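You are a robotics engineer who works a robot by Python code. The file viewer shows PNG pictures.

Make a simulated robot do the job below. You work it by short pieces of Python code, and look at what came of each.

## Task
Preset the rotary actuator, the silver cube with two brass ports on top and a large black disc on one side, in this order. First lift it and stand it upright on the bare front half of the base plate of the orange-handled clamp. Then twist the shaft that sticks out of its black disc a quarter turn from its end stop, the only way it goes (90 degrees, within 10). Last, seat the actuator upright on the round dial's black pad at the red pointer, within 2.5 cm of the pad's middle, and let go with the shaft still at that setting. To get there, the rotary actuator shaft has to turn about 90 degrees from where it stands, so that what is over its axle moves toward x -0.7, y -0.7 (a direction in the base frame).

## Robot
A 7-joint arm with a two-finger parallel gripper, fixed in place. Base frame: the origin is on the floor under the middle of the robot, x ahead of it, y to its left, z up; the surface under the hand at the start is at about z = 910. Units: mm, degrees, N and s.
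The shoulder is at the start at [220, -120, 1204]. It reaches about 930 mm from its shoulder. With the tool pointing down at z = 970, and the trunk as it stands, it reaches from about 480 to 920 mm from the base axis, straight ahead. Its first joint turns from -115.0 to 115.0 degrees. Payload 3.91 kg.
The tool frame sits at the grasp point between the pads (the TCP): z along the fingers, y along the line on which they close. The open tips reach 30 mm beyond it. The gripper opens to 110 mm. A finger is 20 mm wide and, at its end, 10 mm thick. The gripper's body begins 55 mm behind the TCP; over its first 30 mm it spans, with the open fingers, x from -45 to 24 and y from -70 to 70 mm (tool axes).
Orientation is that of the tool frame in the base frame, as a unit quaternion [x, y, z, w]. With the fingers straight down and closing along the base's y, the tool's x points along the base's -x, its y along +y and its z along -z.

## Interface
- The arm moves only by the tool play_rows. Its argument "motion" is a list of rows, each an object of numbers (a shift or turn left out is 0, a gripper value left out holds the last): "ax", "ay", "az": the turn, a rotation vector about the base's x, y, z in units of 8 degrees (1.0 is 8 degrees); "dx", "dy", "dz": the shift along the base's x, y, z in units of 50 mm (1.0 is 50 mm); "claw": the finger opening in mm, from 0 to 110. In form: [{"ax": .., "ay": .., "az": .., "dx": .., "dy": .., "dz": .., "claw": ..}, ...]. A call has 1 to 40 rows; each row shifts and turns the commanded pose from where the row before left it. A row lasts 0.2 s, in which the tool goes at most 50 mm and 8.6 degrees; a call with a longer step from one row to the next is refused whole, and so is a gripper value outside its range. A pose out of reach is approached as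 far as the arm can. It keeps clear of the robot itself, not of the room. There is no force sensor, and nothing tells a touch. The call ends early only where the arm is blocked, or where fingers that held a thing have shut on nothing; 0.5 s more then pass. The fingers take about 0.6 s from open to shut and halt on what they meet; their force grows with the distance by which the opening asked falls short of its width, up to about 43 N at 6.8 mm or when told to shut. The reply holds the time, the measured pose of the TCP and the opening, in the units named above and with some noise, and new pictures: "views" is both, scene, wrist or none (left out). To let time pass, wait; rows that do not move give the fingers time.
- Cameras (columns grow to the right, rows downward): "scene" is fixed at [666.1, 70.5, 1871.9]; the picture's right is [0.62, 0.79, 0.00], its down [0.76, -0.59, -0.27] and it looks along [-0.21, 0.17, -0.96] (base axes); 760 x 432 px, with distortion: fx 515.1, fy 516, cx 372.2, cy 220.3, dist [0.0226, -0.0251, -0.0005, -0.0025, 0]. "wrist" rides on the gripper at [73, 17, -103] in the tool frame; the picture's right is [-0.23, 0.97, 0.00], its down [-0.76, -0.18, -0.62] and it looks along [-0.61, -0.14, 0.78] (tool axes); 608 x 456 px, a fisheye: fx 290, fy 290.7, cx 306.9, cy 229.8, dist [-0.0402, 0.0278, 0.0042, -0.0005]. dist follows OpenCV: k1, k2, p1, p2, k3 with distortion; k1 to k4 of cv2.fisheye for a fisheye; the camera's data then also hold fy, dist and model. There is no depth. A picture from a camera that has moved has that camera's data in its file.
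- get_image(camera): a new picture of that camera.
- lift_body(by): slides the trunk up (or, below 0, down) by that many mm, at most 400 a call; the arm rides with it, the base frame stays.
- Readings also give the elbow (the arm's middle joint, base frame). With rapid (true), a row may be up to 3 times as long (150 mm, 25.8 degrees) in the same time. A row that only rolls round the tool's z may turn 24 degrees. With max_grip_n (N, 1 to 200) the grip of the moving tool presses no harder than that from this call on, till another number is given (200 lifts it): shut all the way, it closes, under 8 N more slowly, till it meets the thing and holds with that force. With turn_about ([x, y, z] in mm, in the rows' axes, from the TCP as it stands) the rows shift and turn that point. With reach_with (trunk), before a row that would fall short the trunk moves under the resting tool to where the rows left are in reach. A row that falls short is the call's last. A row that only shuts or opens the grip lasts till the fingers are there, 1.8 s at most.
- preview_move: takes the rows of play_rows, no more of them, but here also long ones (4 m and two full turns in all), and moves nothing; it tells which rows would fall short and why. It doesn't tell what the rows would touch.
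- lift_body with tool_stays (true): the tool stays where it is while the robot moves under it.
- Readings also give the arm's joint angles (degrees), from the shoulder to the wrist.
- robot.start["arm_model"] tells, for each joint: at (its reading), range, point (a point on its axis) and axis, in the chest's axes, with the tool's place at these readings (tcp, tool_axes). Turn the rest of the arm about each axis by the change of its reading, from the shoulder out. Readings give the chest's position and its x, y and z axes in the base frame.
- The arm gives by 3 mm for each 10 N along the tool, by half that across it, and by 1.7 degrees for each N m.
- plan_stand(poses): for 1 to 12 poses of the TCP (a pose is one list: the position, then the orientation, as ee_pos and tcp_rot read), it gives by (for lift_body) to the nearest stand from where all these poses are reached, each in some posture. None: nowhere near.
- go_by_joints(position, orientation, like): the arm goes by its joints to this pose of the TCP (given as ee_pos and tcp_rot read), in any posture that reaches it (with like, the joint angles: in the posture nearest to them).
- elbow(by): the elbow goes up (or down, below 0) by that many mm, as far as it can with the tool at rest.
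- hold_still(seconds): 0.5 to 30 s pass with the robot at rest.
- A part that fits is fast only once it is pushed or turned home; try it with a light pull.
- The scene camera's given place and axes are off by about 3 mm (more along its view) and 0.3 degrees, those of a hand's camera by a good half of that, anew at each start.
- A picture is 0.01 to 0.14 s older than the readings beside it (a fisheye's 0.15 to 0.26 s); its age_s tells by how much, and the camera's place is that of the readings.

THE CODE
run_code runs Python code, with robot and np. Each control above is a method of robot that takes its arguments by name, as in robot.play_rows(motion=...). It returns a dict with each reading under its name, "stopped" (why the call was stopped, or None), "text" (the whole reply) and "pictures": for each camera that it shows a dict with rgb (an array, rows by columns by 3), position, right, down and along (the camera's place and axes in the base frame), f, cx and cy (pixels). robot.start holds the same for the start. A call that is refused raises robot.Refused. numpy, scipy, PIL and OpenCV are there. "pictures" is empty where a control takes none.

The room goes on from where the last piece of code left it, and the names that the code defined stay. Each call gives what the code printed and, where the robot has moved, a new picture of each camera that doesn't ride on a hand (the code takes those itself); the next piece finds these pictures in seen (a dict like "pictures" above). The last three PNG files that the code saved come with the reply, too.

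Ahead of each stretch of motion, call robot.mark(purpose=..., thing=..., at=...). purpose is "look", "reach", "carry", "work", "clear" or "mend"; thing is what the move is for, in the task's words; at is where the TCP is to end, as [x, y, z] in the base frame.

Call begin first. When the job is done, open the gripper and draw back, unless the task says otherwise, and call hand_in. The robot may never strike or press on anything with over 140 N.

Request:
begin()

```text
The code runs in /workdir/runs/start0.
time: 0.0
ee_pos: [328.0, 353.0, 1226.1]
tcp_rot: [0.0, 1.0, 0.0, -0.001]
width: 110.1
joint angles: [-64.2, 20.5, 16.7, 96.8, -6.4, 63.7, 82.8]
elbow: [280.4, 38.3, 1548.3]
trunk travel left (down, up): [-779.0, 211.0]
chest position: [221.1, -0.4, 1203.9]
chest axes: [[1.0, 0.0002, -0.0006], [-0.0002, 1.0, -0.0001], [0.0006, 0.0001, 1.0]]
at 0 s; pictures: scene
```

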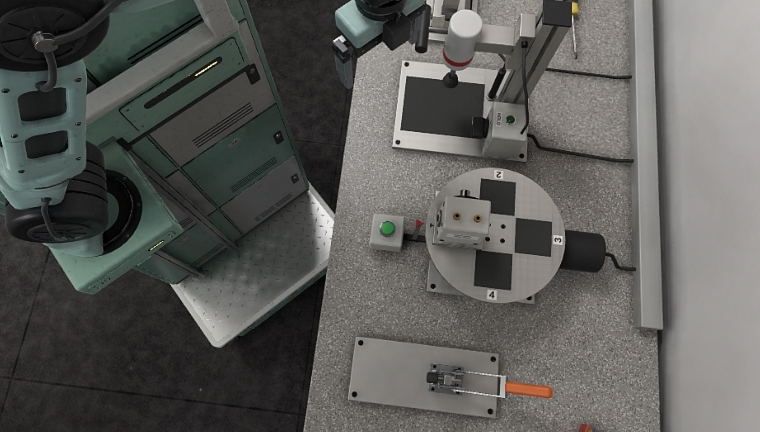

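```python
import cv2, json
from PIL import Image
print({k:v for k,v in robot.start.items() if k not in('pictures',)})
s=robot.get_image(camera='scene'); w=robot.get_image(camera='wrist')
S0=s['pictures']['scene']; W0=w['pictures']['wrist']
print({k:v for k,v in S0.items() if k!='rgb'}); print({k:v for k,v in W0.items() if k!='rgb'})
def crop(P,box,sc,name):
    im=Image.fromarray(P['rgb']).crop(box); im=im.resize((int(im.width*sc),int(im.height*sc)),Image.BICUBIC); im.save(name)
crop(S0,(360,150,600,320),5,'a.png'); crop(S0,(330,310,600,432),4,'b.png'); crop(W0,(0,0,608,456),2,'c.png')
```

```text
{'stopped': None, 'text': 'time: 0.0\nee_pos: [328.0, 353.0, 1226.1]\ntcp_rot: [0.0, 1.0, 0.0, -0.001]\nwidth: 110.1\njoint angles: [-64.2, 20.5, 16.7, 96.8, -6.4, 63.7, 82.8]\nelbow: [280.4, 38.3, 1548.3]\ntrunk travel left (down, up): [-779.0, 211.0]\nchest position: [221.1, -0.4, 1203.9]\nchest axes: [[1.0, 0.0002, -0.0006], [-0.0002, 1.0, -0.0001], [0.0006, 0.0001, 1.0]]', 'time': 0.0, 'ee_pos': [328.0, 353.0, 1226.1], 'tcp_rot': [0.0, 1.0, 0.0, -0.001], 'width': 110.1, 'joint angles': [-64.2, 20.5, 16.7, 96.8, -6.4, 63.7, 82.8], 'elbow': [280.4, 38.3, 1548.3], 'trunk travel left (down, up)': [-779.0, 211.0], 'chest position': [221.1, -0.4, 1203.9], 'chest axes': [[1.0, 0.0002, -0.0006], [-0.0002, 1.0, -0.0001], [0.0006, 0.0001, 1.0]], 'arm_model': {'at': [-64.22, 20.46, 16.72, 96.78, -6.41, 63.71, 82.76], 'range': [[-112.0, 112.0], [-18.0, 155.0], [-147.0, 147.0], [2.0, 147.0], [-164.0, 164.0], [-115.0, 115.0], [-172.0, 172.0]], 'point': [[-0.6, -120.1, -99.7], [-0.7, -120.1, 0.3], [16.7, -84.1, 107.6], [62.1, 35.4, 345.2], [80.6, 147.8, 331.1], [106.5, 352.5, 229.2], [106.5, 352.5, 159.2]], 'axis': [[0.0006, 0.0001, -1.0], [-0.9005, 0.4349, -0.0005], [0.1515, 0.3147, 0.937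], [-0.9797, 0.1737, 0.1], [0.1125, 0.8895, -0.4428], [-0.9921, 0.1255, 0.0], [0.0001, 0.0001, -1.0]], 'slides': [False, False, False, False, False, False, False], 'tcp': [106.5, 352.5, 24.2], 'tool_axes': [[-1.0, -0.0005, -0.0001], [-0.0005, 1.0, 0.0001], [0.0001, 0.0001, -1.0]]}}
{'position': array([ 666.1,   70.5, 1871.9]), 'right': array([0.6181, 0.7861, 0.    ]), 'down': array([ 0.7562, -0.5946, -0.273 ]), 'along': array([-0.2146,  0.1687, -0.962 ]), 'f': 515.1, 'cx': 372.2, 'cy': 220.3, 'fy': 516.0, 'dist': array([ 0.0226, -0.0251, -0.0005, -0.0025,  0.    ]), 'model': 'radial', 'age_s': 0.077}
{'position': array([ 255. ,  370.2, 1331. ]), 'right': array([2.261e-01, 9.741e-01, 6.000e-04]), 'down': array([ 0.7621, -0.1772,  0.6228]), 'along': array([ 0.6068, -0.1403, -0.7824]), 'f': 290.0, 'cx': 306.9, 'cy': 229.8, 'fy': 290.7, 'dist': array([-0.0402,  0.0278,  0.0042, -0.0005]), 'model': 'fisheye', 'age_s': 0.185}
at 0 s; pictures: a.png, b.png, c.png
```

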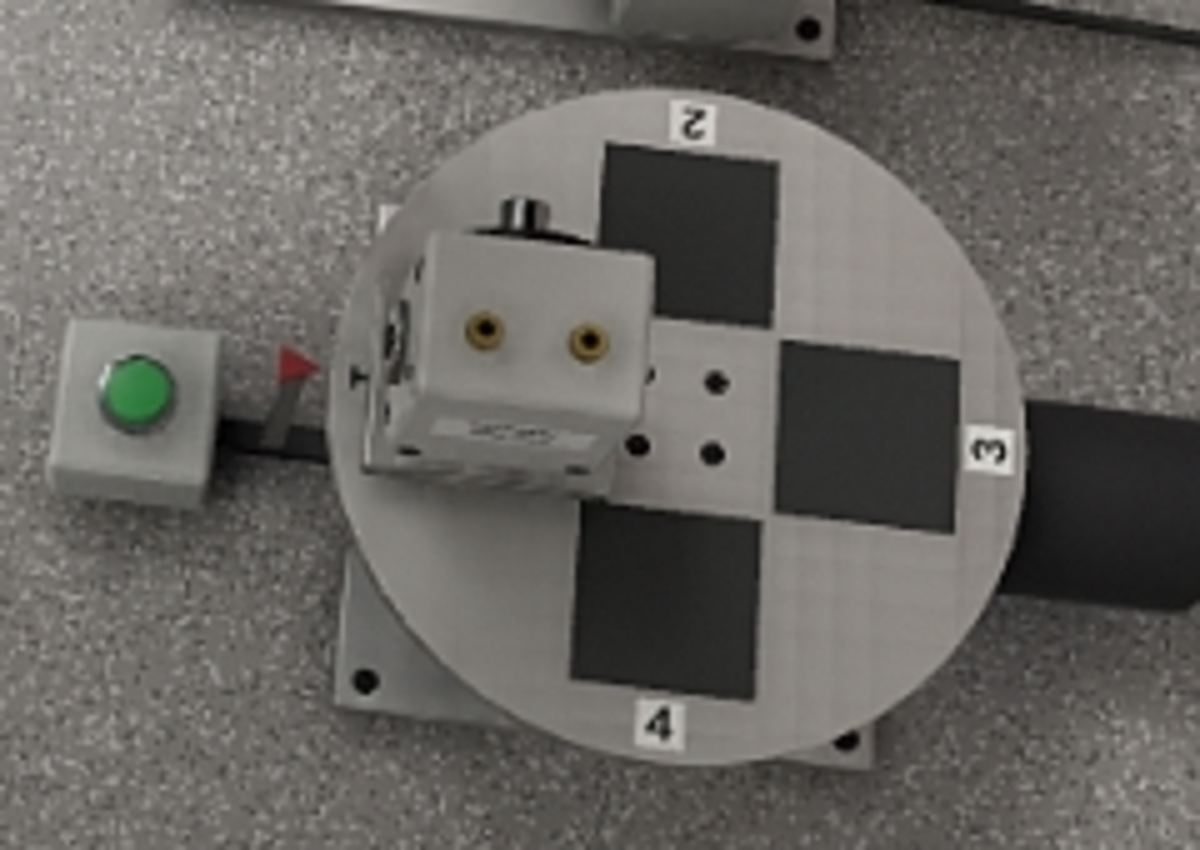

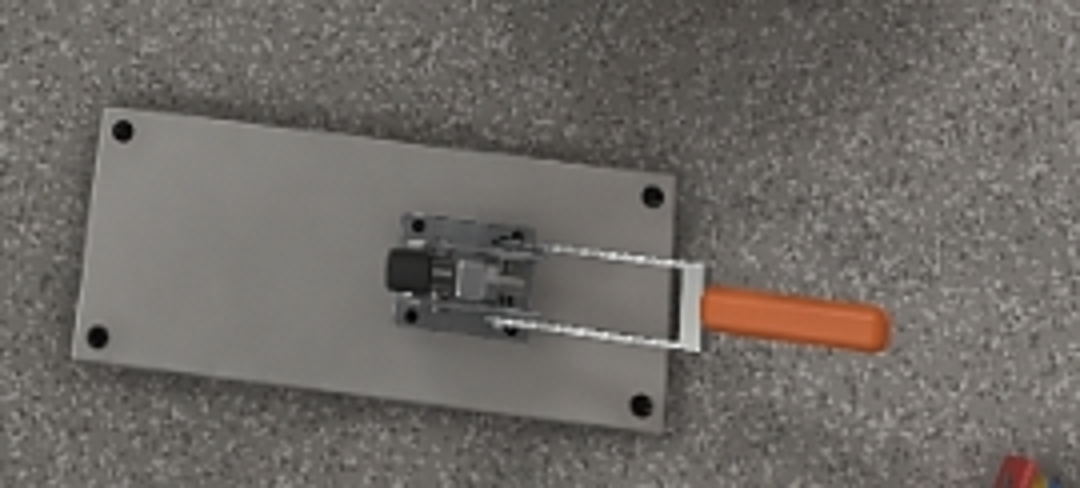

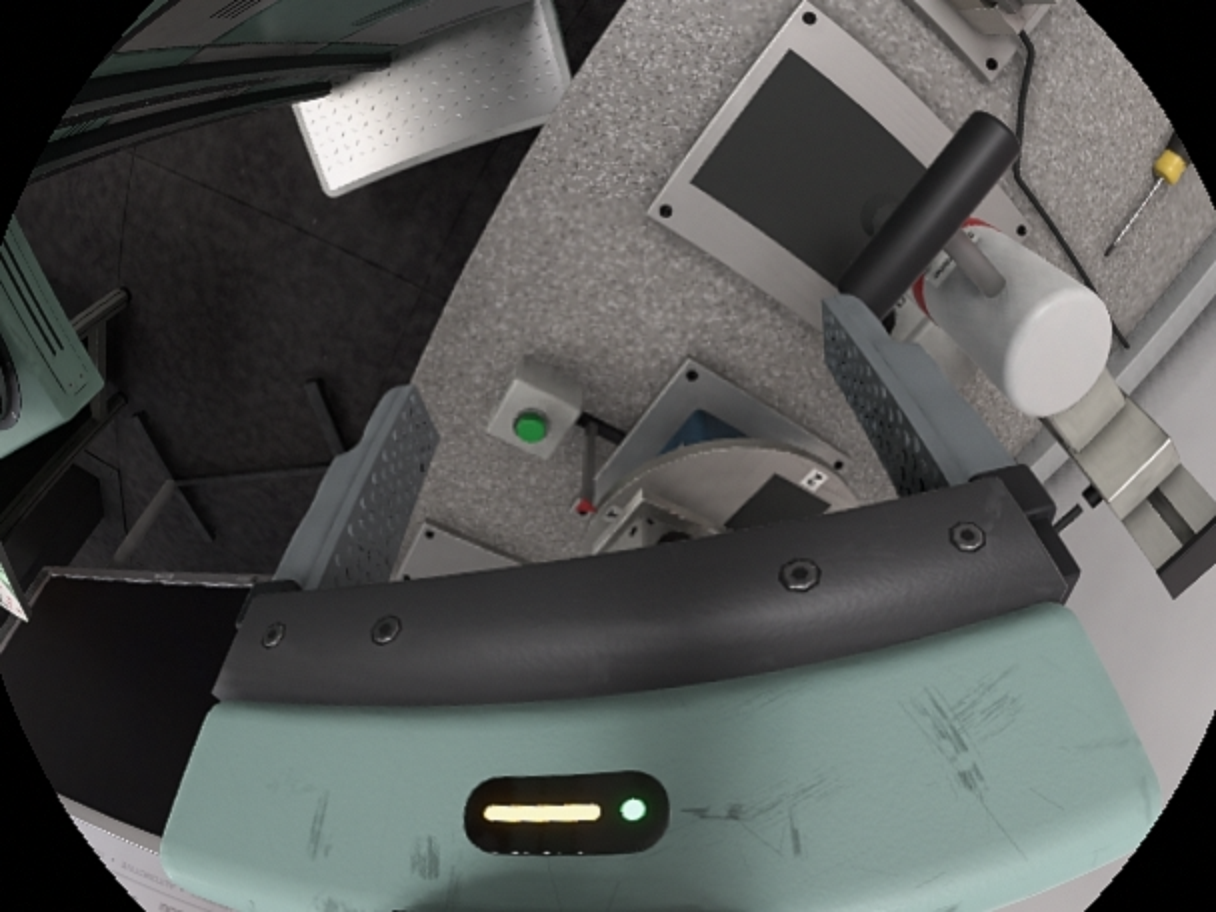

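```python
from scipy.spatial.transform import Rotation as Rot
from scipy.optimize import least_squares
np.set_printoptions(precision=2,suppress=True)
def K(P): return np.array([[P['f'],0,P['cx']],[0,P['fy'],P['cy']],[0,0,1.]])
def RC(P): return np.array([P['right'],P['down'],P['along']],float)
def ray(P,px):
    p=np.array([[px]],float)
    if P['model']=='fisheye': n=cv2.fisheye.undistortPoints(p,K(P),np.array(P['dist'],float))[0,0]
    else: n=cv2.undistortPoints(p,K(P),np.array(P['dist'],float))[0,0]
    d=RC(P).T@np.array([n[0],n[1],1]); return d/np.linalg.norm(d)
def proj(P,X):
    X=np.atleast_2d(np.array(X,float)); c=(X-P['position'])@RC(P).T
    if P['model']=='fisheye':
        r=np.hypot(c[:,0],c[:,1]); th=np.arctan2(r,c[:,2]); k=P['dist']
        td=th*(1+k[0]*th**2+k[1]*th**4+k[2]*th**6+k[3]*th**8)
        return np.c_[P['f']*td*c[:,0]/r+P['cx'],P['fy']*td*c[:,1]/r+P['cy']]
    return cv2.projectPoints(c,np.zeros(3),np.zeros(3),K(P),np.array(P['dist'],float))[0][:,0]
def onz(P,px,z):
    d=ray(P,px); return P['position']+d*(z-P['position'][2])/d[2]
def tri(*obs):
    A=np.zeros((3,3));b=np.zeros(3)
    for P,px in obs:
        d=ray(P,px);M=np.eye(3)-np.outer(d,d);A+=M;b+=M@P['position']
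    X=np.linalg.solve(A,b)
    return X,[round(float(np.linalg.norm(proj(P,X)[0]-px)),2) for P,px in obs]
def cp(box,sc): return lambda x,y: np.array([box[0]+(x+.5)/sc-.5,box[1]+(y+.5)/sc-.5])
def avg(cam,n=12):
    L=[robot.get_image(camera=cam)['pictures'][cam] for _ in range(n)]
    P=dict(L[0]); P['rgb']=np.mean([l['rgb'] for l in L],0).round().astype(np.uint8)
    for k in('position','right','down','along'): P[k]=np.mean([l[k] for l in L],0)
    return P
S0=avg('scene');W0=avg('wrist')
a=cp((360,150),5);b=cp((330,310),4);c=cp((0,0),2)
for n,p,q in [('green',a(138,390),c(530,427)),('red',a(296,366),c(584,507)),('lab2',a(692,123),c(814,480)),('plate screw',b(122,131),c(429,534)),('plate corner',b(105,108),c(426,521)),('pad2',a(607,143),c(776,474)),('press screw',(397.5,141.5),c(665,211)),('press screw2',(406.5,65),c(809,18))]:
    print(n,*tri((S0,p),(W0,q)))
crop(S0,(420,175,510,260),12,'a.png'); crop(W0,(270,190,450,300),7,'b.png'); crop(S0,(320,0,680,200),3.5,'c.png')
```

```text
green [492.32 245.14 962.32] [1.34, 1.56]
red [ 530.41  281.56 1022.51] [1.33, 1.56]
lab2 [ 547.15  450.7  1018.94] [1.99, 2.25]
plate screw [621.64  82.28 923.29] [1.84, 1.53]
plate corner [608.79  82.74 916.58] [2.01, 1.7]
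pad2 [ 534.37  421.96 1018.85] [1.91, 2.24]
press screw [358.69 380.22 924.11] [1.46, 2.07]
press screw2 [233.29 506.36 920.  ] [1.58, 2.45]
at 0 s; pictures: a.png, b.png, c.png
```

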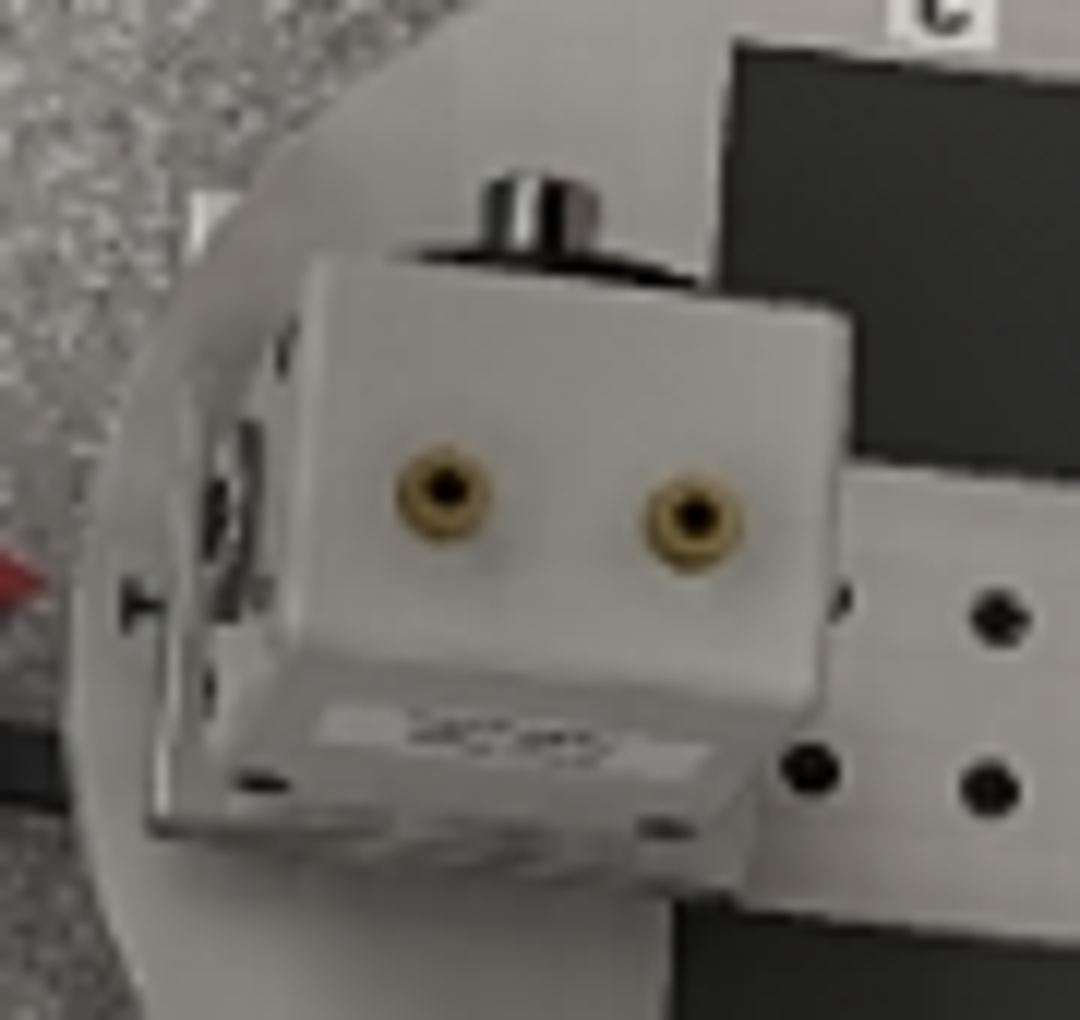

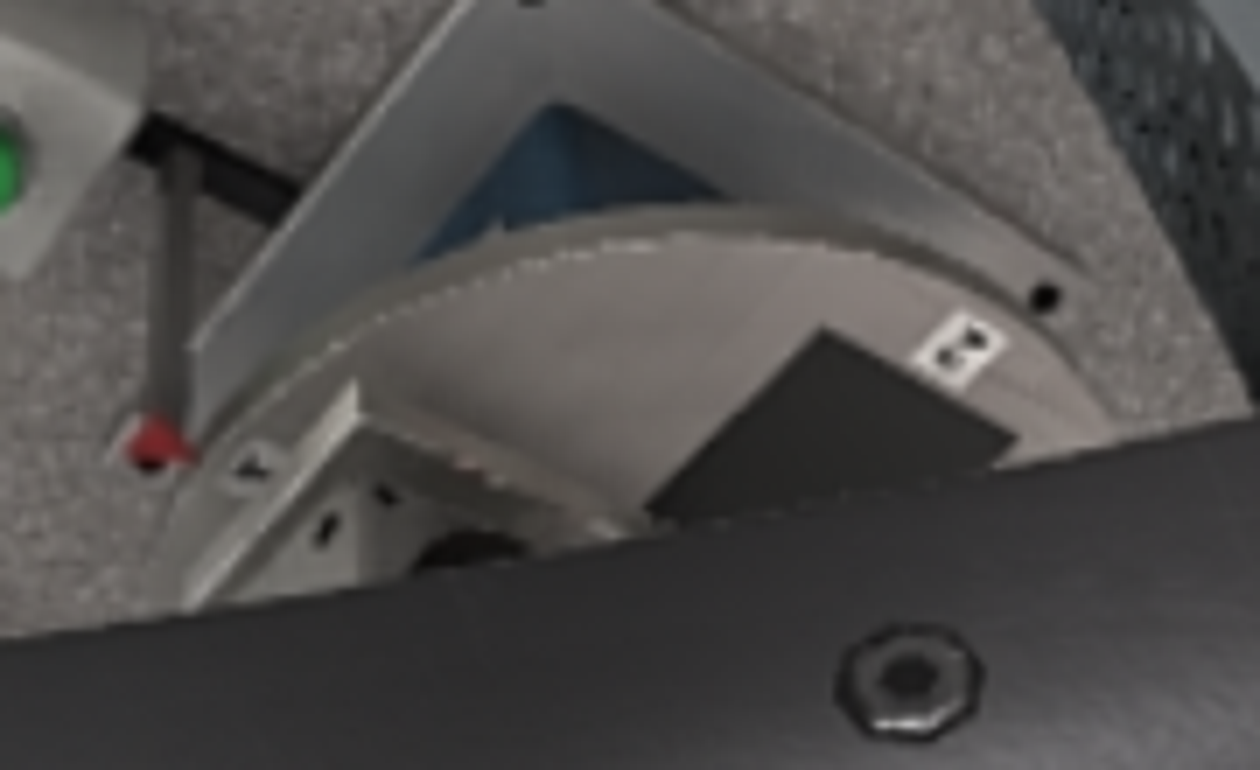

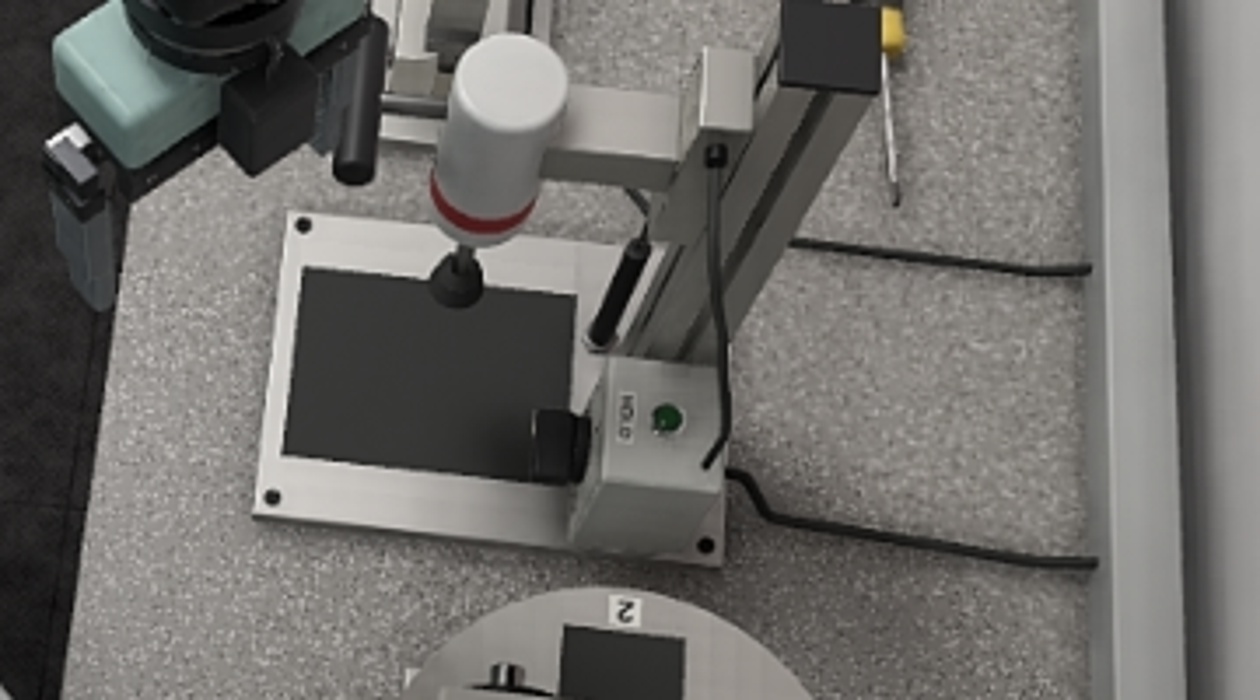

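```python
p1=onz(S0,b(105,108),920);p2=onz(S0,b(677,175),920);p3=onz(S0,b(664,432),920);p4=onz(S0,b(74,357),920)
print(p1,p2,p3,p4)
u=(p2-p1+p3-p4);u/=np.linalg.norm(u);v=np.cross([0,0,1],u);Z=np.array([0,0,1.])
print(u,v,np.degrees(np.arctan2(u[1],u[0])))
B=np.array([u,v,Z])
def T(X): return np.array(X)@B.T
def F(*X): return np.array(X,float).reshape(-1)@B
for p in(p1,p2,p3,p4):print(T(p))
a2=cp((420,175),12);b2=cp((270,190),7);c2=cp((320,0),3.5)
print('pads')
for q in [(607,143),(779,162),(773,328),(781,339),(961,361),(954,533),(776,511),(581,501),(763,521),(755,699),(570,677)]: print(T(onz(S0,a(*q),1018)))
print('foot',T(onz(S0,a2(150,835),1019)),T(onz(S0,a2(740,900),1019)),T(onz(W0,b2(355,380),1019)),T(onz(W0,b2(358,412),1028)))
for z in (1090,1100,1110):
    print(z,[T(onz(S0,a2(*q),z)) for q in [(318,255),(852,315),(820,705),(285,640)]], T(onz(S0,a2(447,488),z+8)),T(onz(S0,a2(697,515),z+8)))
for z in (1055,1065,1075): print(z,T(onz(S0,a2(483,185),z)),T(onz(S0,a2(602,197),z)))
print('clamp nose',[T(onz(S0,b(388,270),z)) for z in (920,960,1000)])
print('press top',T(tri((S0,c2(511,82)),(W0,c(1060,353)))[0]),'handle',T(tri((S0,c2(365,25)),(W0,c(995,130)))[0]))
print('tcp',T(robot.start['ee_pos']),'shoulder',T([220,-120,1204]),'cam',T(S0['position']),'green',T([492.32,245.14,962.32]),'red',T([530.41,281.56,1022.51]))
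print('edge',T(onz(S0,(304,430),910)),T(onz(S0,(354,90),910)))
```

```text
[606.79  79.79 920.  ] [788.12 263.07 920.  ] [864.49 186.64 920.  ] [682.25   4.65 920.  ]
[0.71 0.71 0.  ] [-0.71  0.71  0.  ] 45.133813233450354
[ 484.62 -373.78  920.  ]
[ 742.43 -373.    920.  ]
[ 742.14 -481.04  920.  ]
[ 484.59 -480.27  920.  ]
pads
[ 673.37  -82.86 1018.  ]
[ 733.93  -82.94 1018.  ]
[ 734.39 -144.08 1018.  ]
[ 737.3  -147.72 1018.  ]
[ 799.14 -148.41 1018.  ]
[ 798.12 -209.18 1018.  ]
[ 738.1  -208.59 1018.  ]
[ 672.27 -212.83 1018.  ]
[ 733.87 -212.56 1018.  ]
[ 733.8  -273.17 1018.  ]
[ 672.33 -273.03 1018.  ]
foot [ 597.59 -211.89 1019.  ] [ 681.16 -211.56 1019.  ] [ 603.16 -142.27 1019.  ] [ 603.77 -142.68 1028.  ]
1090 [array([ 606.64, -147.85, 1090.  ]), array([ 677.82, -147.97, 1090.  ]), array([ 676.58, -201.89, 1090.  ]), array([ 606.46, -201.27, 1090.  ])] [ 624.97 -180.62 1098.  ] [ 657.62 -180.49 1098.  ]
1100 [array([ 605.53, -151.37, 1100.  ]), array([ 675.8 , -151.48, 1100.  ]), array([ 674.57, -204.71, 1100.  ]), array([ 605.36, -204.1 , 1100.  ])] [ 623.61 -183.74 1108.  ] [ 655.84 -183.61 1108.  ]
1110 [array([ 604.42, -154.88, 1110.  ]), array([ 673.78, -154.99, 1110.  ]), array([ 672.57, -207.53, 1110.  ]), array([ 604.25, -206.93, 1110.  ])] [ 622.26 -186.87 1118.  ] [ 654.06 -186.74 1118.  ]
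1055 [ 632.63 -122.62 1055.  ] [ 649.27 -122.46 1055.  ]
1065 [ 631.25 -126.29 1065.  ] [ 647.68 -126.13 1065.  ]
1075 [ 629.87 -129.96 1075.  ] [ 646.1 -129.8 1075. ]
clamp nose [array([ 617.58, -428.41,  920.  ]), array([ 613.48, -428.16,  960.  ]), array([ 609.37, -427.91, 1000.  ])]
press top [ 605.05  102.93 1188.71] handle [ 538.91  138.88 1170.33]
tcp [ 481.58   16.55 1226.1 ] shoulder [  70.15 -240.58 1204.  ] cam [ 519.87 -422.37 1871.9 ] green [ 521.05 -176.    962.32] red [ 573.74 -177.3  1022.51]
edge [ 414.92 -540.04  910.  ] [417.64 124.52 910.  ]
at 0 s; pictures: none, as the robot has not moved
```

```python
def Rtool(phi=0,yaw=0):
    # tool x along +v; phi>0: hand leans to +u side ; yaw about z
    R0=Rot.from_matrix(np.array([v,u,-Z]).T)
    return Rot.from_rotvec(Z*np.radians(yaw))*Rot.from_rotvec(v*np.radians(phi))*R0
print(Rtool().as_matrix(), T(Rtool(30).apply([0,0,-1])))
cmdP=np.array(robot.start['ee_pos'],float); cmdR=Rot.from_quat([0,1,0,0])
def mkrows(poses,P=None,R=None):
    P=cmdP if P is None else P; R=cmdR if R is None else R; rows=[]
    for q in poses:
        p,r=q[0],q[1]; d=(p-P)/50; w=np.degrees((r*R.inv()).as_rotvec())/8
        row=dict(dx=float(d[0]),dy=float(d[1]),dz=float(d[2]),ax=float(w[0]),ay=float(w[1]),az=float(w[2]))
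        if len(q)>2 and q[2] is not None: row['claw']=float(q[2])
        rows.append(row);P,R=p,r
    return rows
def tw(phi,c=(548,-385,967),off=15):
    R=Rtool(phi); return (F(*c)-R.apply([0,0,off]),R)
for s0 in (45,35,25):
    plan=[(F(640,-178,1160),Rtool()),(F(640,-178,1085),Rtool()),(F(640,-178,1130),Rtool()),(F(548,-427,1110),Rtool()),(F(548,-427,987),Rtool()),(F(548,-400,1050),Rtool())]+[tw(s0-k*15) for k in range(7)]+[(F(548,-427,1060),Rtool())]
    print(robot.preview_move(motion=mkrows(plan))['text'])
```

```text
[[-0.71  0.71  0.  ]
 [ 0.71  0.71  0.  ]
 [ 0.    0.   -1.  ]] [ 0.5  -0.    0.87]
every row is in reach
every row is in reach
every row is in reach
at 0 s; pictures: scene
```

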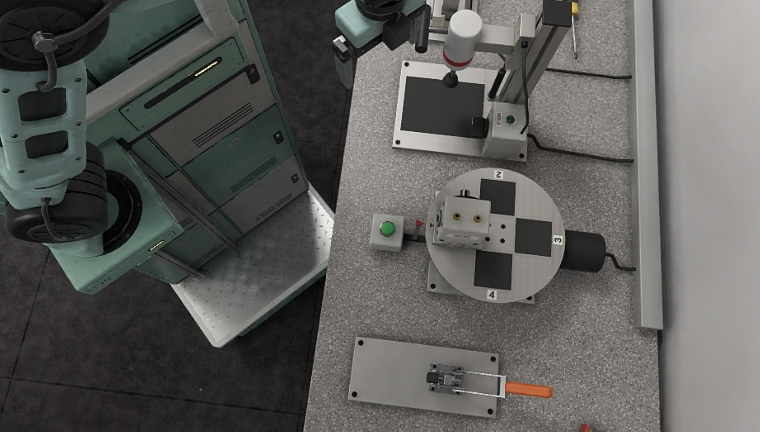

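```python
from scipy.spatial.transform import Slerp
def ease(n):
    t=np.arange(1,n+1)/n; return 0.35*t+0.65*(3*t**2-2*t**3)
def line(p,r,n,claw=None,P=None,R=None):
    P=cmdP if P is None else P; R=cmdR if R is None else R
    sl=Slerp([0,1],Rot.concatenate([R,r]))
    return [(P+(p-P)*s,sl(min(s,1)),claw) for s in ease(n)]
def play(poses,**kw):
    global cmdP,cmdR,last
    rows=mkrows(poses); last=robot.play_rows(motion=rows,**kw)
    cmdP,cmdR=poses[-1][0],poses[-1][1]
    e=np.degrees((Rot.from_quat(last['tcp_rot'])*cmdR.inv()).as_rotvec())
    print('t',last['time'],'stopped',last['stopped'],'uvz',T(last['ee_pos']),'cmd',T(cmdP),'roterr',T(e),'w',last['width'],'q',last['joint angles'],'elbow',T(last['elbow']))
    return last
robot.mark(purpose='reach',thing='rotary actuator',at=F(640,-178,1095).tolist())
play(line(F(585,-112,1185),Rtool(),8))
W1=avg('wrist');S1=avg('scene');crop(W1,(0,0,608,456),2,'a.png');crop(W1,(270,160,450,300),7,'b.png')
```

```text
t 2.8 stopped None uvz [ 584.94 -112.81 1187.1 ] cmd [ 585. -112. 1185.] roterr [0.12 0.3  0.05] w 110.1 q [-56.5, 28.5, 3.8, 90.3, -1.9, 61.4, 105.6] elbow [ 279.63 -197.16 1521.1 ]
at 3 s; pictures: scene, a.png, b.png
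```

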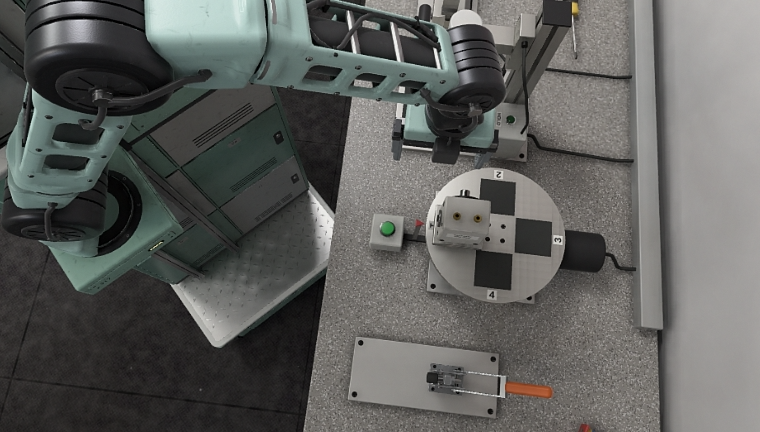

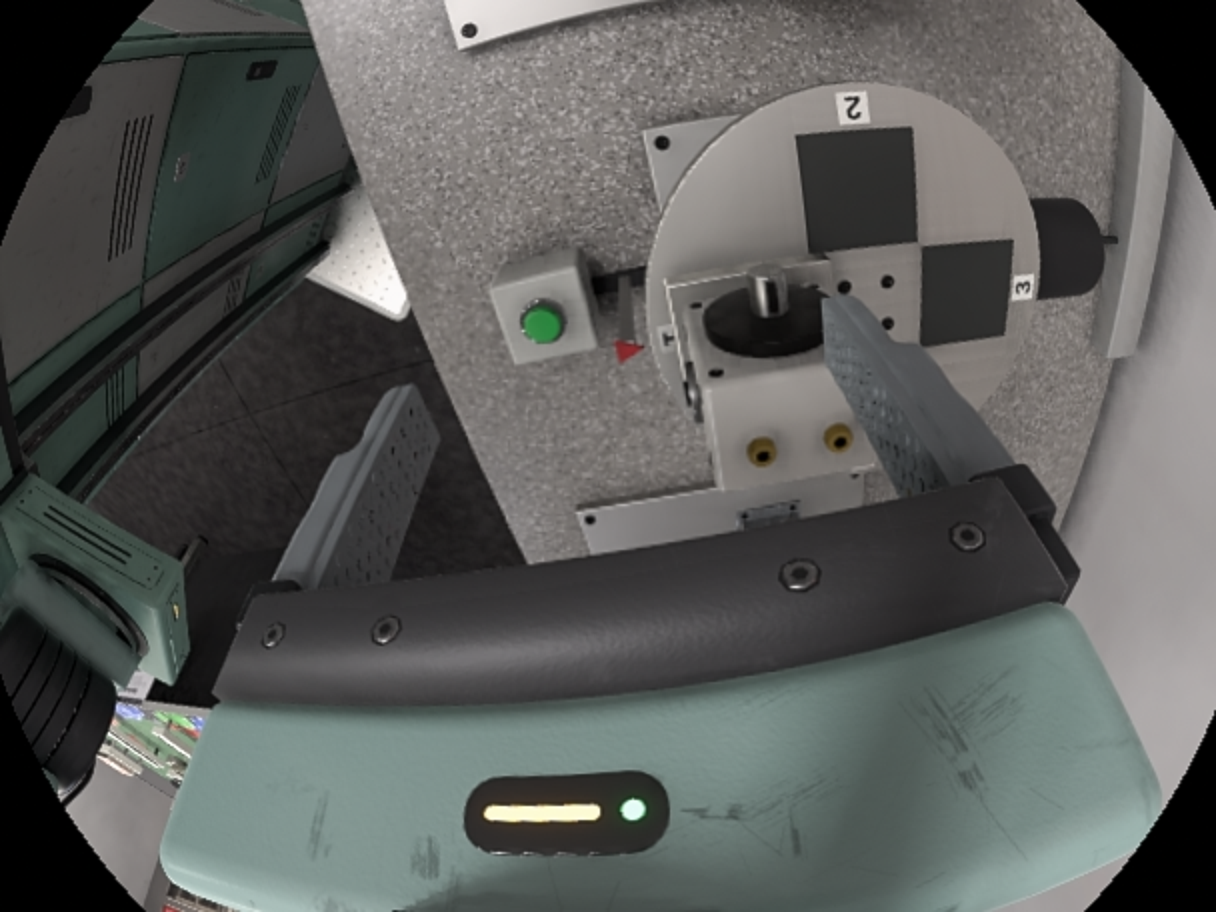

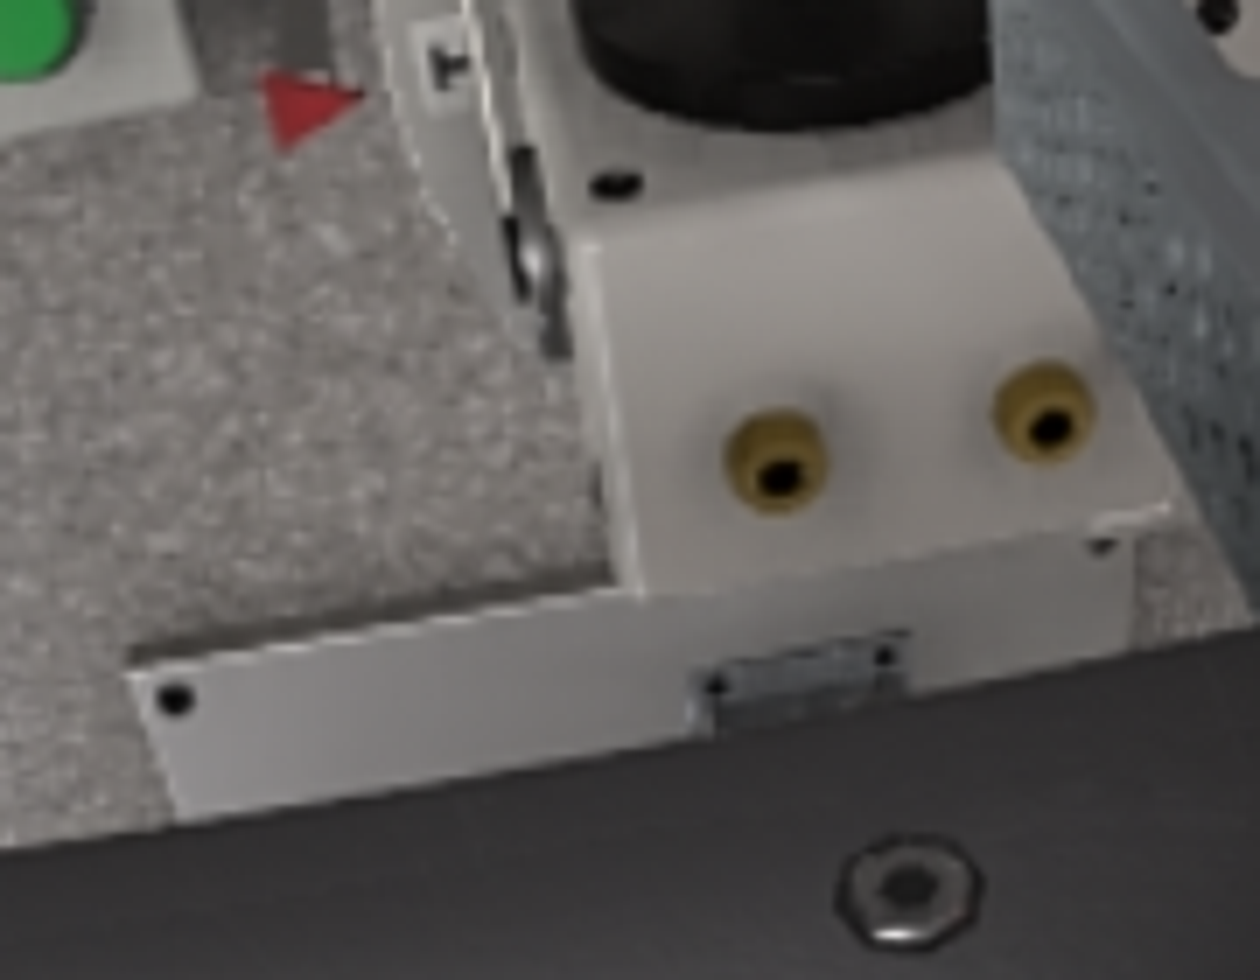

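```python
d=cp((270,160),7)
for n,p,q in [('port1',a2(447,488),d(781,477)),('port2',a2(697,515),d(1050,427)),('topFL',a2(318,255),d(590,240)),('topBL',a2(285,640),d(635,600)),('topBR',a2(820,705),d(1175,510)),('boss',a2(215,520),d(513,258)),('lab2',a(692,123),c(852,107)),('lab3',a(989,450),c(1023,287)),('pad2a',a(607,143),c(796,135)),('pad2b',a(779,162),c(912,127)),('plate screw',b(122,131),d(175,698)),('plate screw2',b(652,196),d(1101,543)),('clamp screw',b(418,225),d(717,685)),('clamp screw2',b(517,236),d(884,656)),('red',a(320,369),d(368,96))]:
    X,e=tri((S0,p),(W1,q));print(n,T(X),e)
def gcrop(P,box,sc,name,g=0.6):
    im=Image.fromarray((255*(P['rgb']/255.)**g).astype(np.uint8)).crop(box); im.resize((int(im.width*sc),int(im.height*sc)),Image.BICUBIC).save(name)
gcrop(W1,(325,115,435,215),10,'a.png')
gcrop(S0,(415,350,520,410),11,'b.png',0.8)
```

```text
port1 [ 624.89 -185.85 1115.09] [1.46, 2.8]
port2 [ 656.72 -185.52 1115.47] [1.45, 2.69]
topFL [ 607.34 -154.58 1108.89] [1.79, 3.77]
topBL [ 606.76 -206.5  1108.21] [1.51, 2.71]
topBR [ 675.22 -206.86 1109.91] [1.75, 2.94]
boss [ 599.87 -180.11 1069.81] [1.17, 2.11]
lab2 [ 704.73  -71.3  1018.97] [1.3, 2.27]
lab3 [ 811.26 -177.79 1019.01] [1.5, 1.91]
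pad2a [ 675.28  -82.5  1018.45] [1.15, 2.07]
pad2b [ 735.36  -82.74 1020.42] [1.28, 2.1]
plate screw [ 496.19 -383.68  922.74] [1.51, 1.52]
plate screw2 [ 732.96 -383.23  926.92] [1.52, 1.48]
clamp screw [ 631.29 -408.04  925.92] [1.6, 1.57]
clamp screw2 [ 674.89 -407.41  927.23] [1.62, 1.57]
red [ 582.55 -178.27 1021.22] [1.56, 2.56]
at 3 s; pictures: a.png, b.png
```

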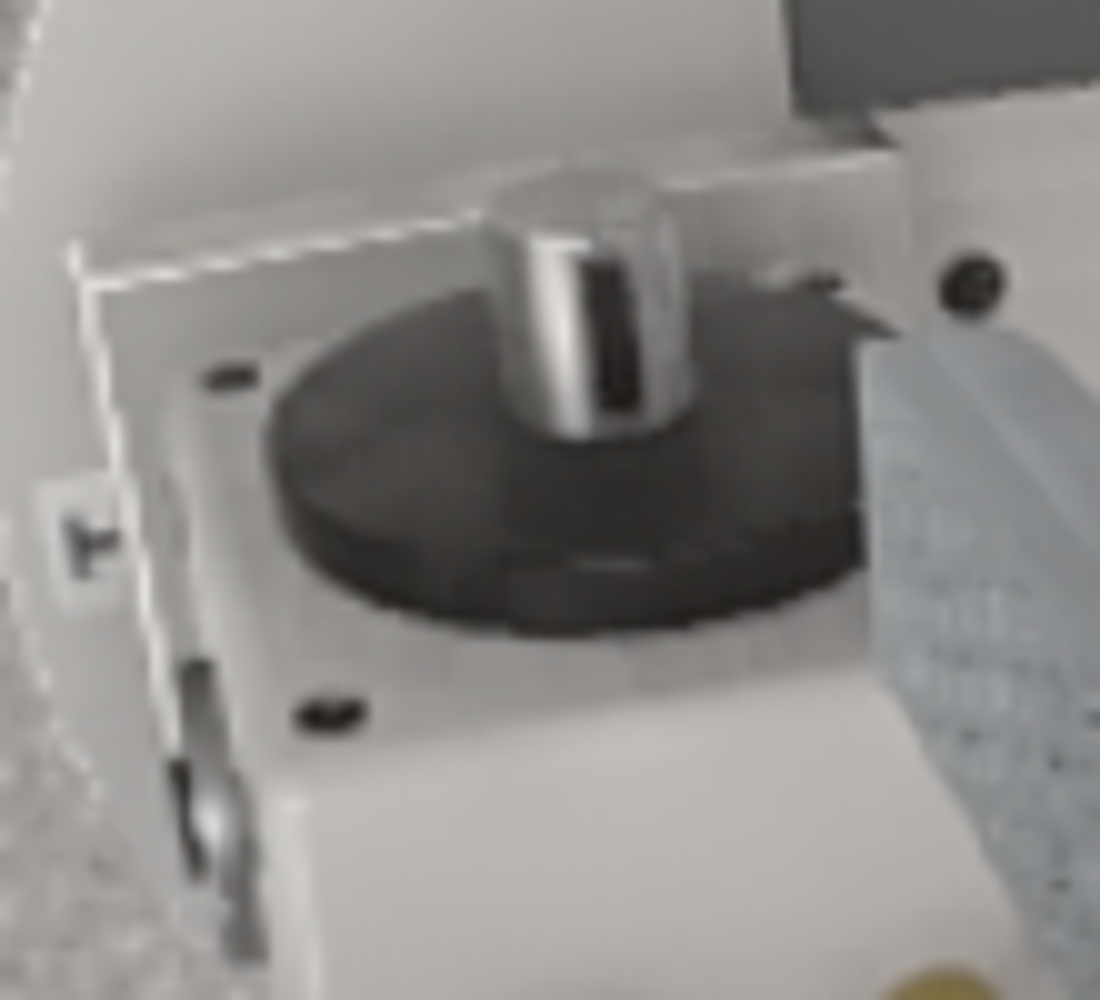

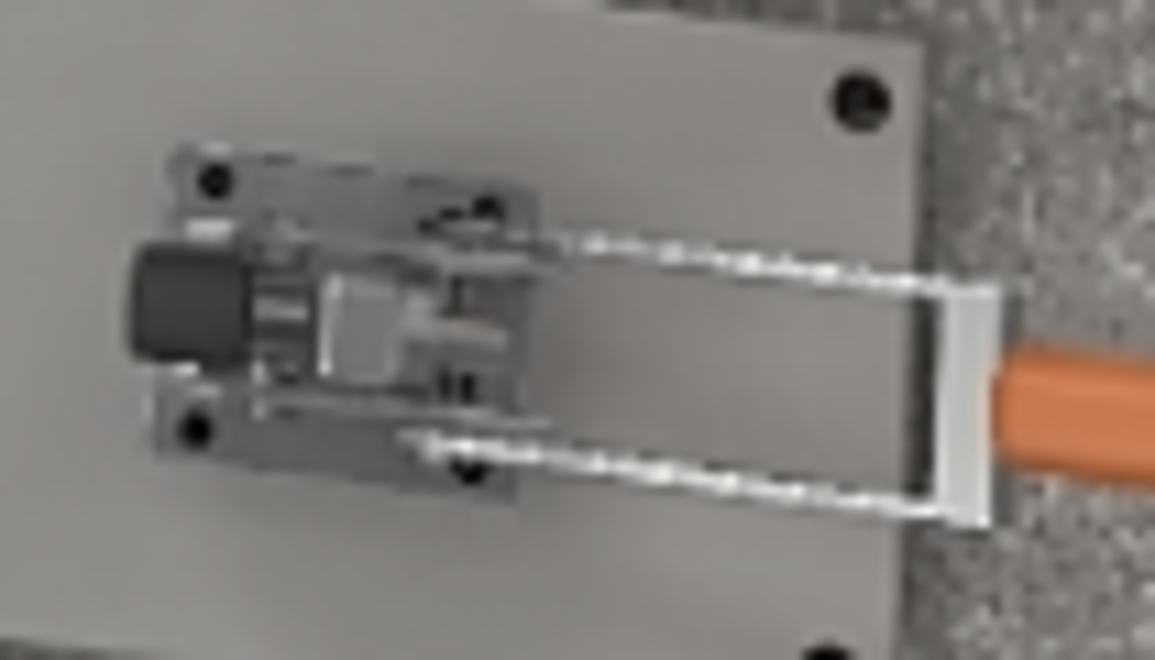

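```python
rs=[robot.get_image(camera='wrist') for _ in range(10)]
print(rs[0].keys()); 
if 'ee_pos' in rs[0]: print(T(np.mean([r['ee_pos'] for r in rs],0)),np.std([r['ee_pos'] for r in rs],0))
cmdP=cmdP+F(0,-0.7,2.0)
play(line(F(640,-180,1155),Rtool(),5,claw=98))
W2=avg('wrist');S2=avg('scene');crop(W2,(0,0,608,456),2,'a.png');gcrop(W2,(220,50,380,220),6,'b.png',0.8)
```

```text
dict_keys(['stopped', 'text', 'taken', 'pictures'])
t 4.1 stopped None uvz [ 639.59 -178.91 1154.2 ] cmd [ 640. -180. 1155.] roterr [0.23 0.34 0.05] w 98.1 q [-49.6, 36.4, 2.6, 82.1, -1.6, 61.7, 97.2] elbow [ 322.93 -216.14 1488.2 ]
at 4 s; pictures: scene, a.png, b.png
```

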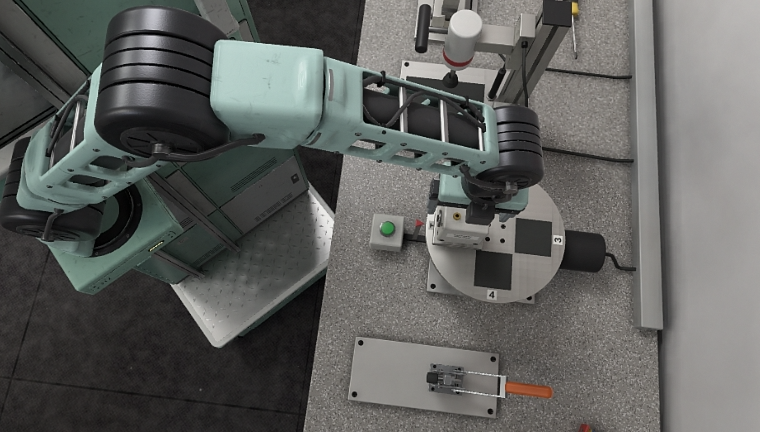

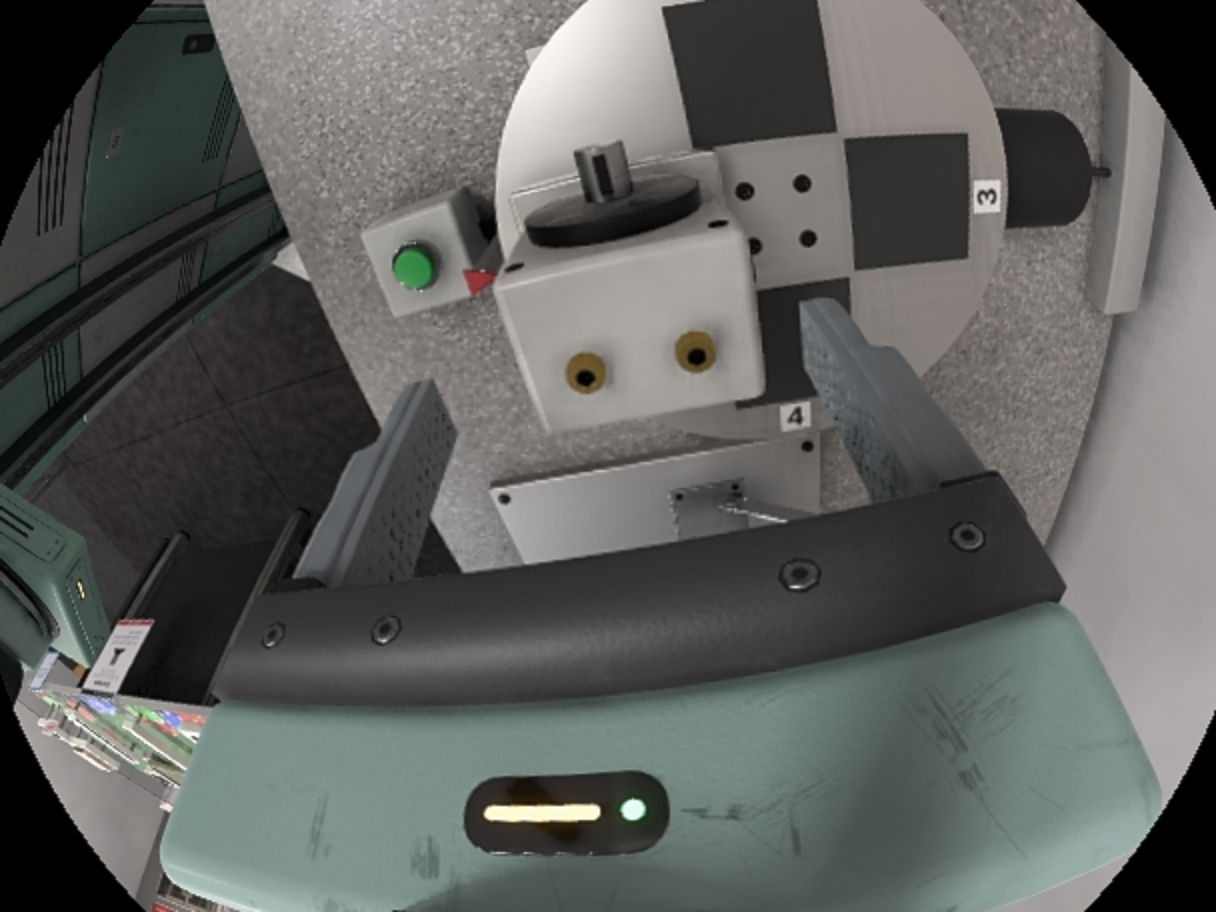

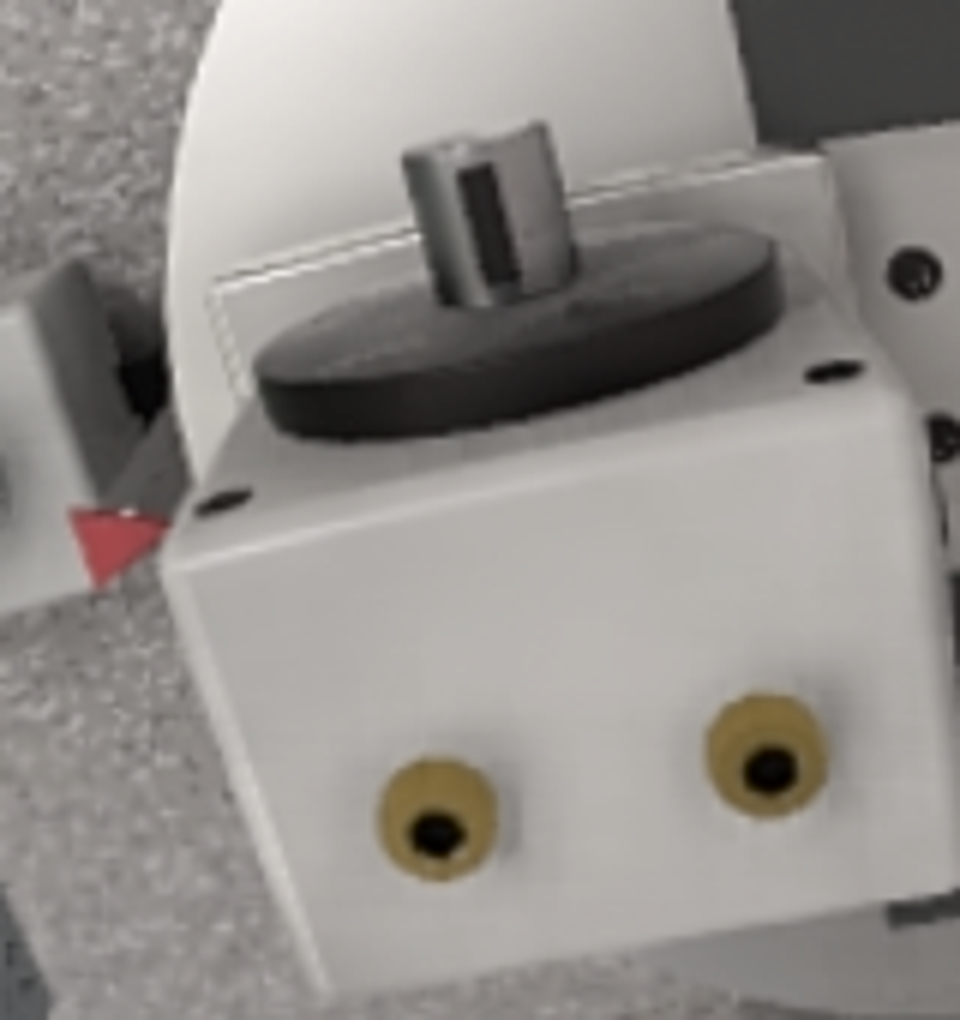

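```python
def blob(P,px,r=4):
    g=P['rgb'].astype(float).mean(2); p=np.array(px,float)
    for _ in range(3):
        x0,y0=int(round(p[0])),int(round(p[1])); ys,xs=np.mgrid[y0-r-1:y0+r+2,x0-r-1:x0+r+2]
        m=np.hypot(xs-p[0],ys-p[1])<=r; gg=g[ys,xs]; th=(np.percentile(gg[m],75)+gg[m].min())/2*1.15
        w=np.clip(th-gg,0,None)*m; p=np.array([(w*xs).sum(),(w*ys).sum()])/w.sum()
    return p
def corner(P,px):
    g=P['rgb'].astype(np.float32).mean(2); p=np.array([[px]],np.float32)
    return cv2.cornerSubPix(g,p,(4,4),(1,1),(3,30,0.01))[0,0].astype(float)
e2=cp((220,50),6); e1=cp((325,115),10)
cams={'S':S0,'W0':W0,'W1':W1,'W2':W2}
obs={
'port1':{'S':a2(447,488),'W1':d(781,477),'W2':e2(437,835)},
'port2':{'S':a2(697,515),'W1':d(1050,427),'W2':e2(769,769)},
'hole1':{'W1':e1(331,716),'W2':e2(224,501)},
'red':{'S':a(320,369),'W1':d(368,96),'W2':e2(178,523),'W0':b2(202,457)},
}
def addb(n,f,r=4,**k): obs.setdefault(n,{}).update({c_:(blob(cams[c_],p,r) if f=='b' else corner(cams[c_],p)) for c_,p in k.items()})
addb('ps1','b',S=b(122,131),W0=c(429,534),W1=d(175,698),W2=c(504,498))
addb('ps2','b',S=b(652,196),W2=c(807,446))
addb('prs1','b',5,S=(397.5,141.5),W0=c(665,211),W1=c(469,30))
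addb('prs2','b',5,S=(406.5,64),W0=c(809,18))
addb('ds0','b',5,W0=c(692,375),W1=c(661,143))
addb('d1','b',6,S=a(716,382),W1=c(888,281),W2=c(802,183))
addb('d2','b',6,S=a(712,453),W2=c(808,238))
addb('p2a','c',S=a(607,143),W0=c(776,474),W1=c(796,135))
addb('p2b','c',S=a(779,162),W1=c(912,127),W0=b2(1018,437))
addb('p3b','c',S=a(961,361),W1=c(1012,240),W2=c(968,134))
addb('p3c','c',S=a(954,533),W1=c(1005,334),W2=c(968,258))
def corr(P,x):
    Q=dict(P); R=RC(P); 
    U_,_,V_=np.linalg.svd(R); R=U_@V_
    Q['position']=P['position']+R.T@x[:3]; R2=Rot.from_rotvec(np.radians(x[3:6])).as_matrix()@R
    Q['right'],Q['down'],Q['along']=R2; return Q
def BA():
    global xs,xw,pts
    names=list(obs); X0=np.concatenate([np.zeros(12)]+[tri(*[(cams[k],p) for k,p in obs[n].items()])[0] for n in names])
    def res(x):
        C={k:corr(P,x[:6] if k[0]=='S' else x[6:12]) for k,P in cams.items()}
        r=[x[:12]/np.array([2,2,4,.2,.2,.2,1.2,1.2,2,.12,.12,.12])]
        for i,n in enumerate(names):
            for k,p in obs[n].items(): r.append((proj(C[k],x[12+3*i:15+3*i])[0]-p)/0.3)
        return np.concatenate(r)
    s=least_squares(res,X0); xs,xw=s.x[:6],s.x[6:12]; print(xs,xw,'rms px',0.3*np.sqrt(np.mean(s.fun[12:]**2)))
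    pts={n:s.x[12+3*i:15+3*i] for i,n in enumerate(names)}
    for n in names: print(n,T(pts[n]),[round(float(np.linalg.norm(proj(corr(cams[k],xs if k[0]=='S' else xw),pts[n])[0]-p)),2) for k,p in obs[n].items()])
BA()
print(T(W2['position']),T(W1['position']))
```

```text
[  0.3    1.51 -19.13  -0.03  -0.3    0.64] [-0.24 -4.42 -4.33 -0.3  -0.34  0.22] rms px 0.34126049663933483
port1 [ 630.8  -183.25 1110.28] [0.26, 0.31, 0.24]
port2 [ 663.89 -182.85 1110.36] [0.31, 0.47, 0.33]
hole1 [ 617.26 -148.75 1097.34] [0.36, 0.27]
red [ 587.92 -174.94 1012.88] [0.24, 0.7, 0.2, 0.65]
ps1 [ 501.26 -387.01  910.95] [0.21, 0.41, 0.4, 0.18]
ps2 [ 746.88 -385.36  912.42] [0.09, 0.08]
prs1 [524.14  21.02 913.19] [0.12, 0.21, 0.2]
prs2 [523.22 203.95 913.42] [0.12, 0.08]
ds0 [622.19 -82.81 912.37] [0.14, 0.11]
d1 [ 728.12 -160.77 1009.11] [0.14, 0.72, 0.61]
d2 [ 728.58 -186.84 1009.46] [0.23, 0.12]
p2a [ 681.73  -75.42 1009.68] [0.67, 0.1, 0.32]
p2b [ 744.2   -75.56 1013.86] [0.76, 1.07, 1.19]
p3b [ 814.14 -141.09 1010.49] [0.41, 0.69, 0.79]
p3c [ 814.36 -205.13 1010.3 ] [0.38, 0.73, 0.83]
[ 657.29 -107.53 1258.3 ] [ 601.87  -40.23 1289.2 ]
at 4 s; pictures: none, as the robot has not moved
```

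```python
L=[robot.get_image(camera='wrist') for _ in range(6)]
print(L[0]['text'],L[0]['taken'])
for l in L:
    P=l['pictures']['wrist'];print(T(P['position']),T(P['along'])*100,P['age_s'],blob(P,e2(437,835),6))
print(T(W2['position']),T(W2['along'])*100,blob(W2,e2(437,835),6))
tiles=[]
for n in obs:
    row=[]
    for k in cams:
        t=np.zeros((105,105,3),np.uint8)
        if k in obs[n]:
            p=obs[n][k]; M=np.array([[5,0,52-5*p[0]],[0,5,52-5*p[1]]]); t=cv2.warpAffine(cams[k]['rgb'],M,(105,105),flags=cv2.INTER_CUBIC); cv2.circle(t,(52,52),1,(0,255,0),-1)
        row.append(t)
    tiles.append(np.vstack(row))
Image.fromarray(np.hstack(tiles)).save('a.png')
```

```text
taken 
[ 657.29 -107.53 1258.3 ] [-14.39 -60.47 -78.33] 0.168 [292.25 188.73]
[ 657.29 -107.53 1258.3 ] [-14.39 -60.47 -78.33] 0.168 [292.25 188.72]
[ 657.29 -107.53 1258.3 ] [-14.39 -60.47 -78.33] 0.168 [292.25 188.73]
[ 657.29 -107.53 1258.3 ] [-14.39 -60.47 -78.33] 0.168 [292.24 188.72]
[ 657.29 -107.53 1258.3 ] [-14.39 -60.47 -78.33] 0.168 [292.25 188.73]
[ 657.29 -107.53 1258.3 ] [-14.39 -60.47 -78.33] 0.168 [292.25 188.73]
[ 657.29 -107.53 1258.3 ] [-14.39 -60.47 -78.33] [292.26 188.72]
at 4 s; pictures: a.png
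```

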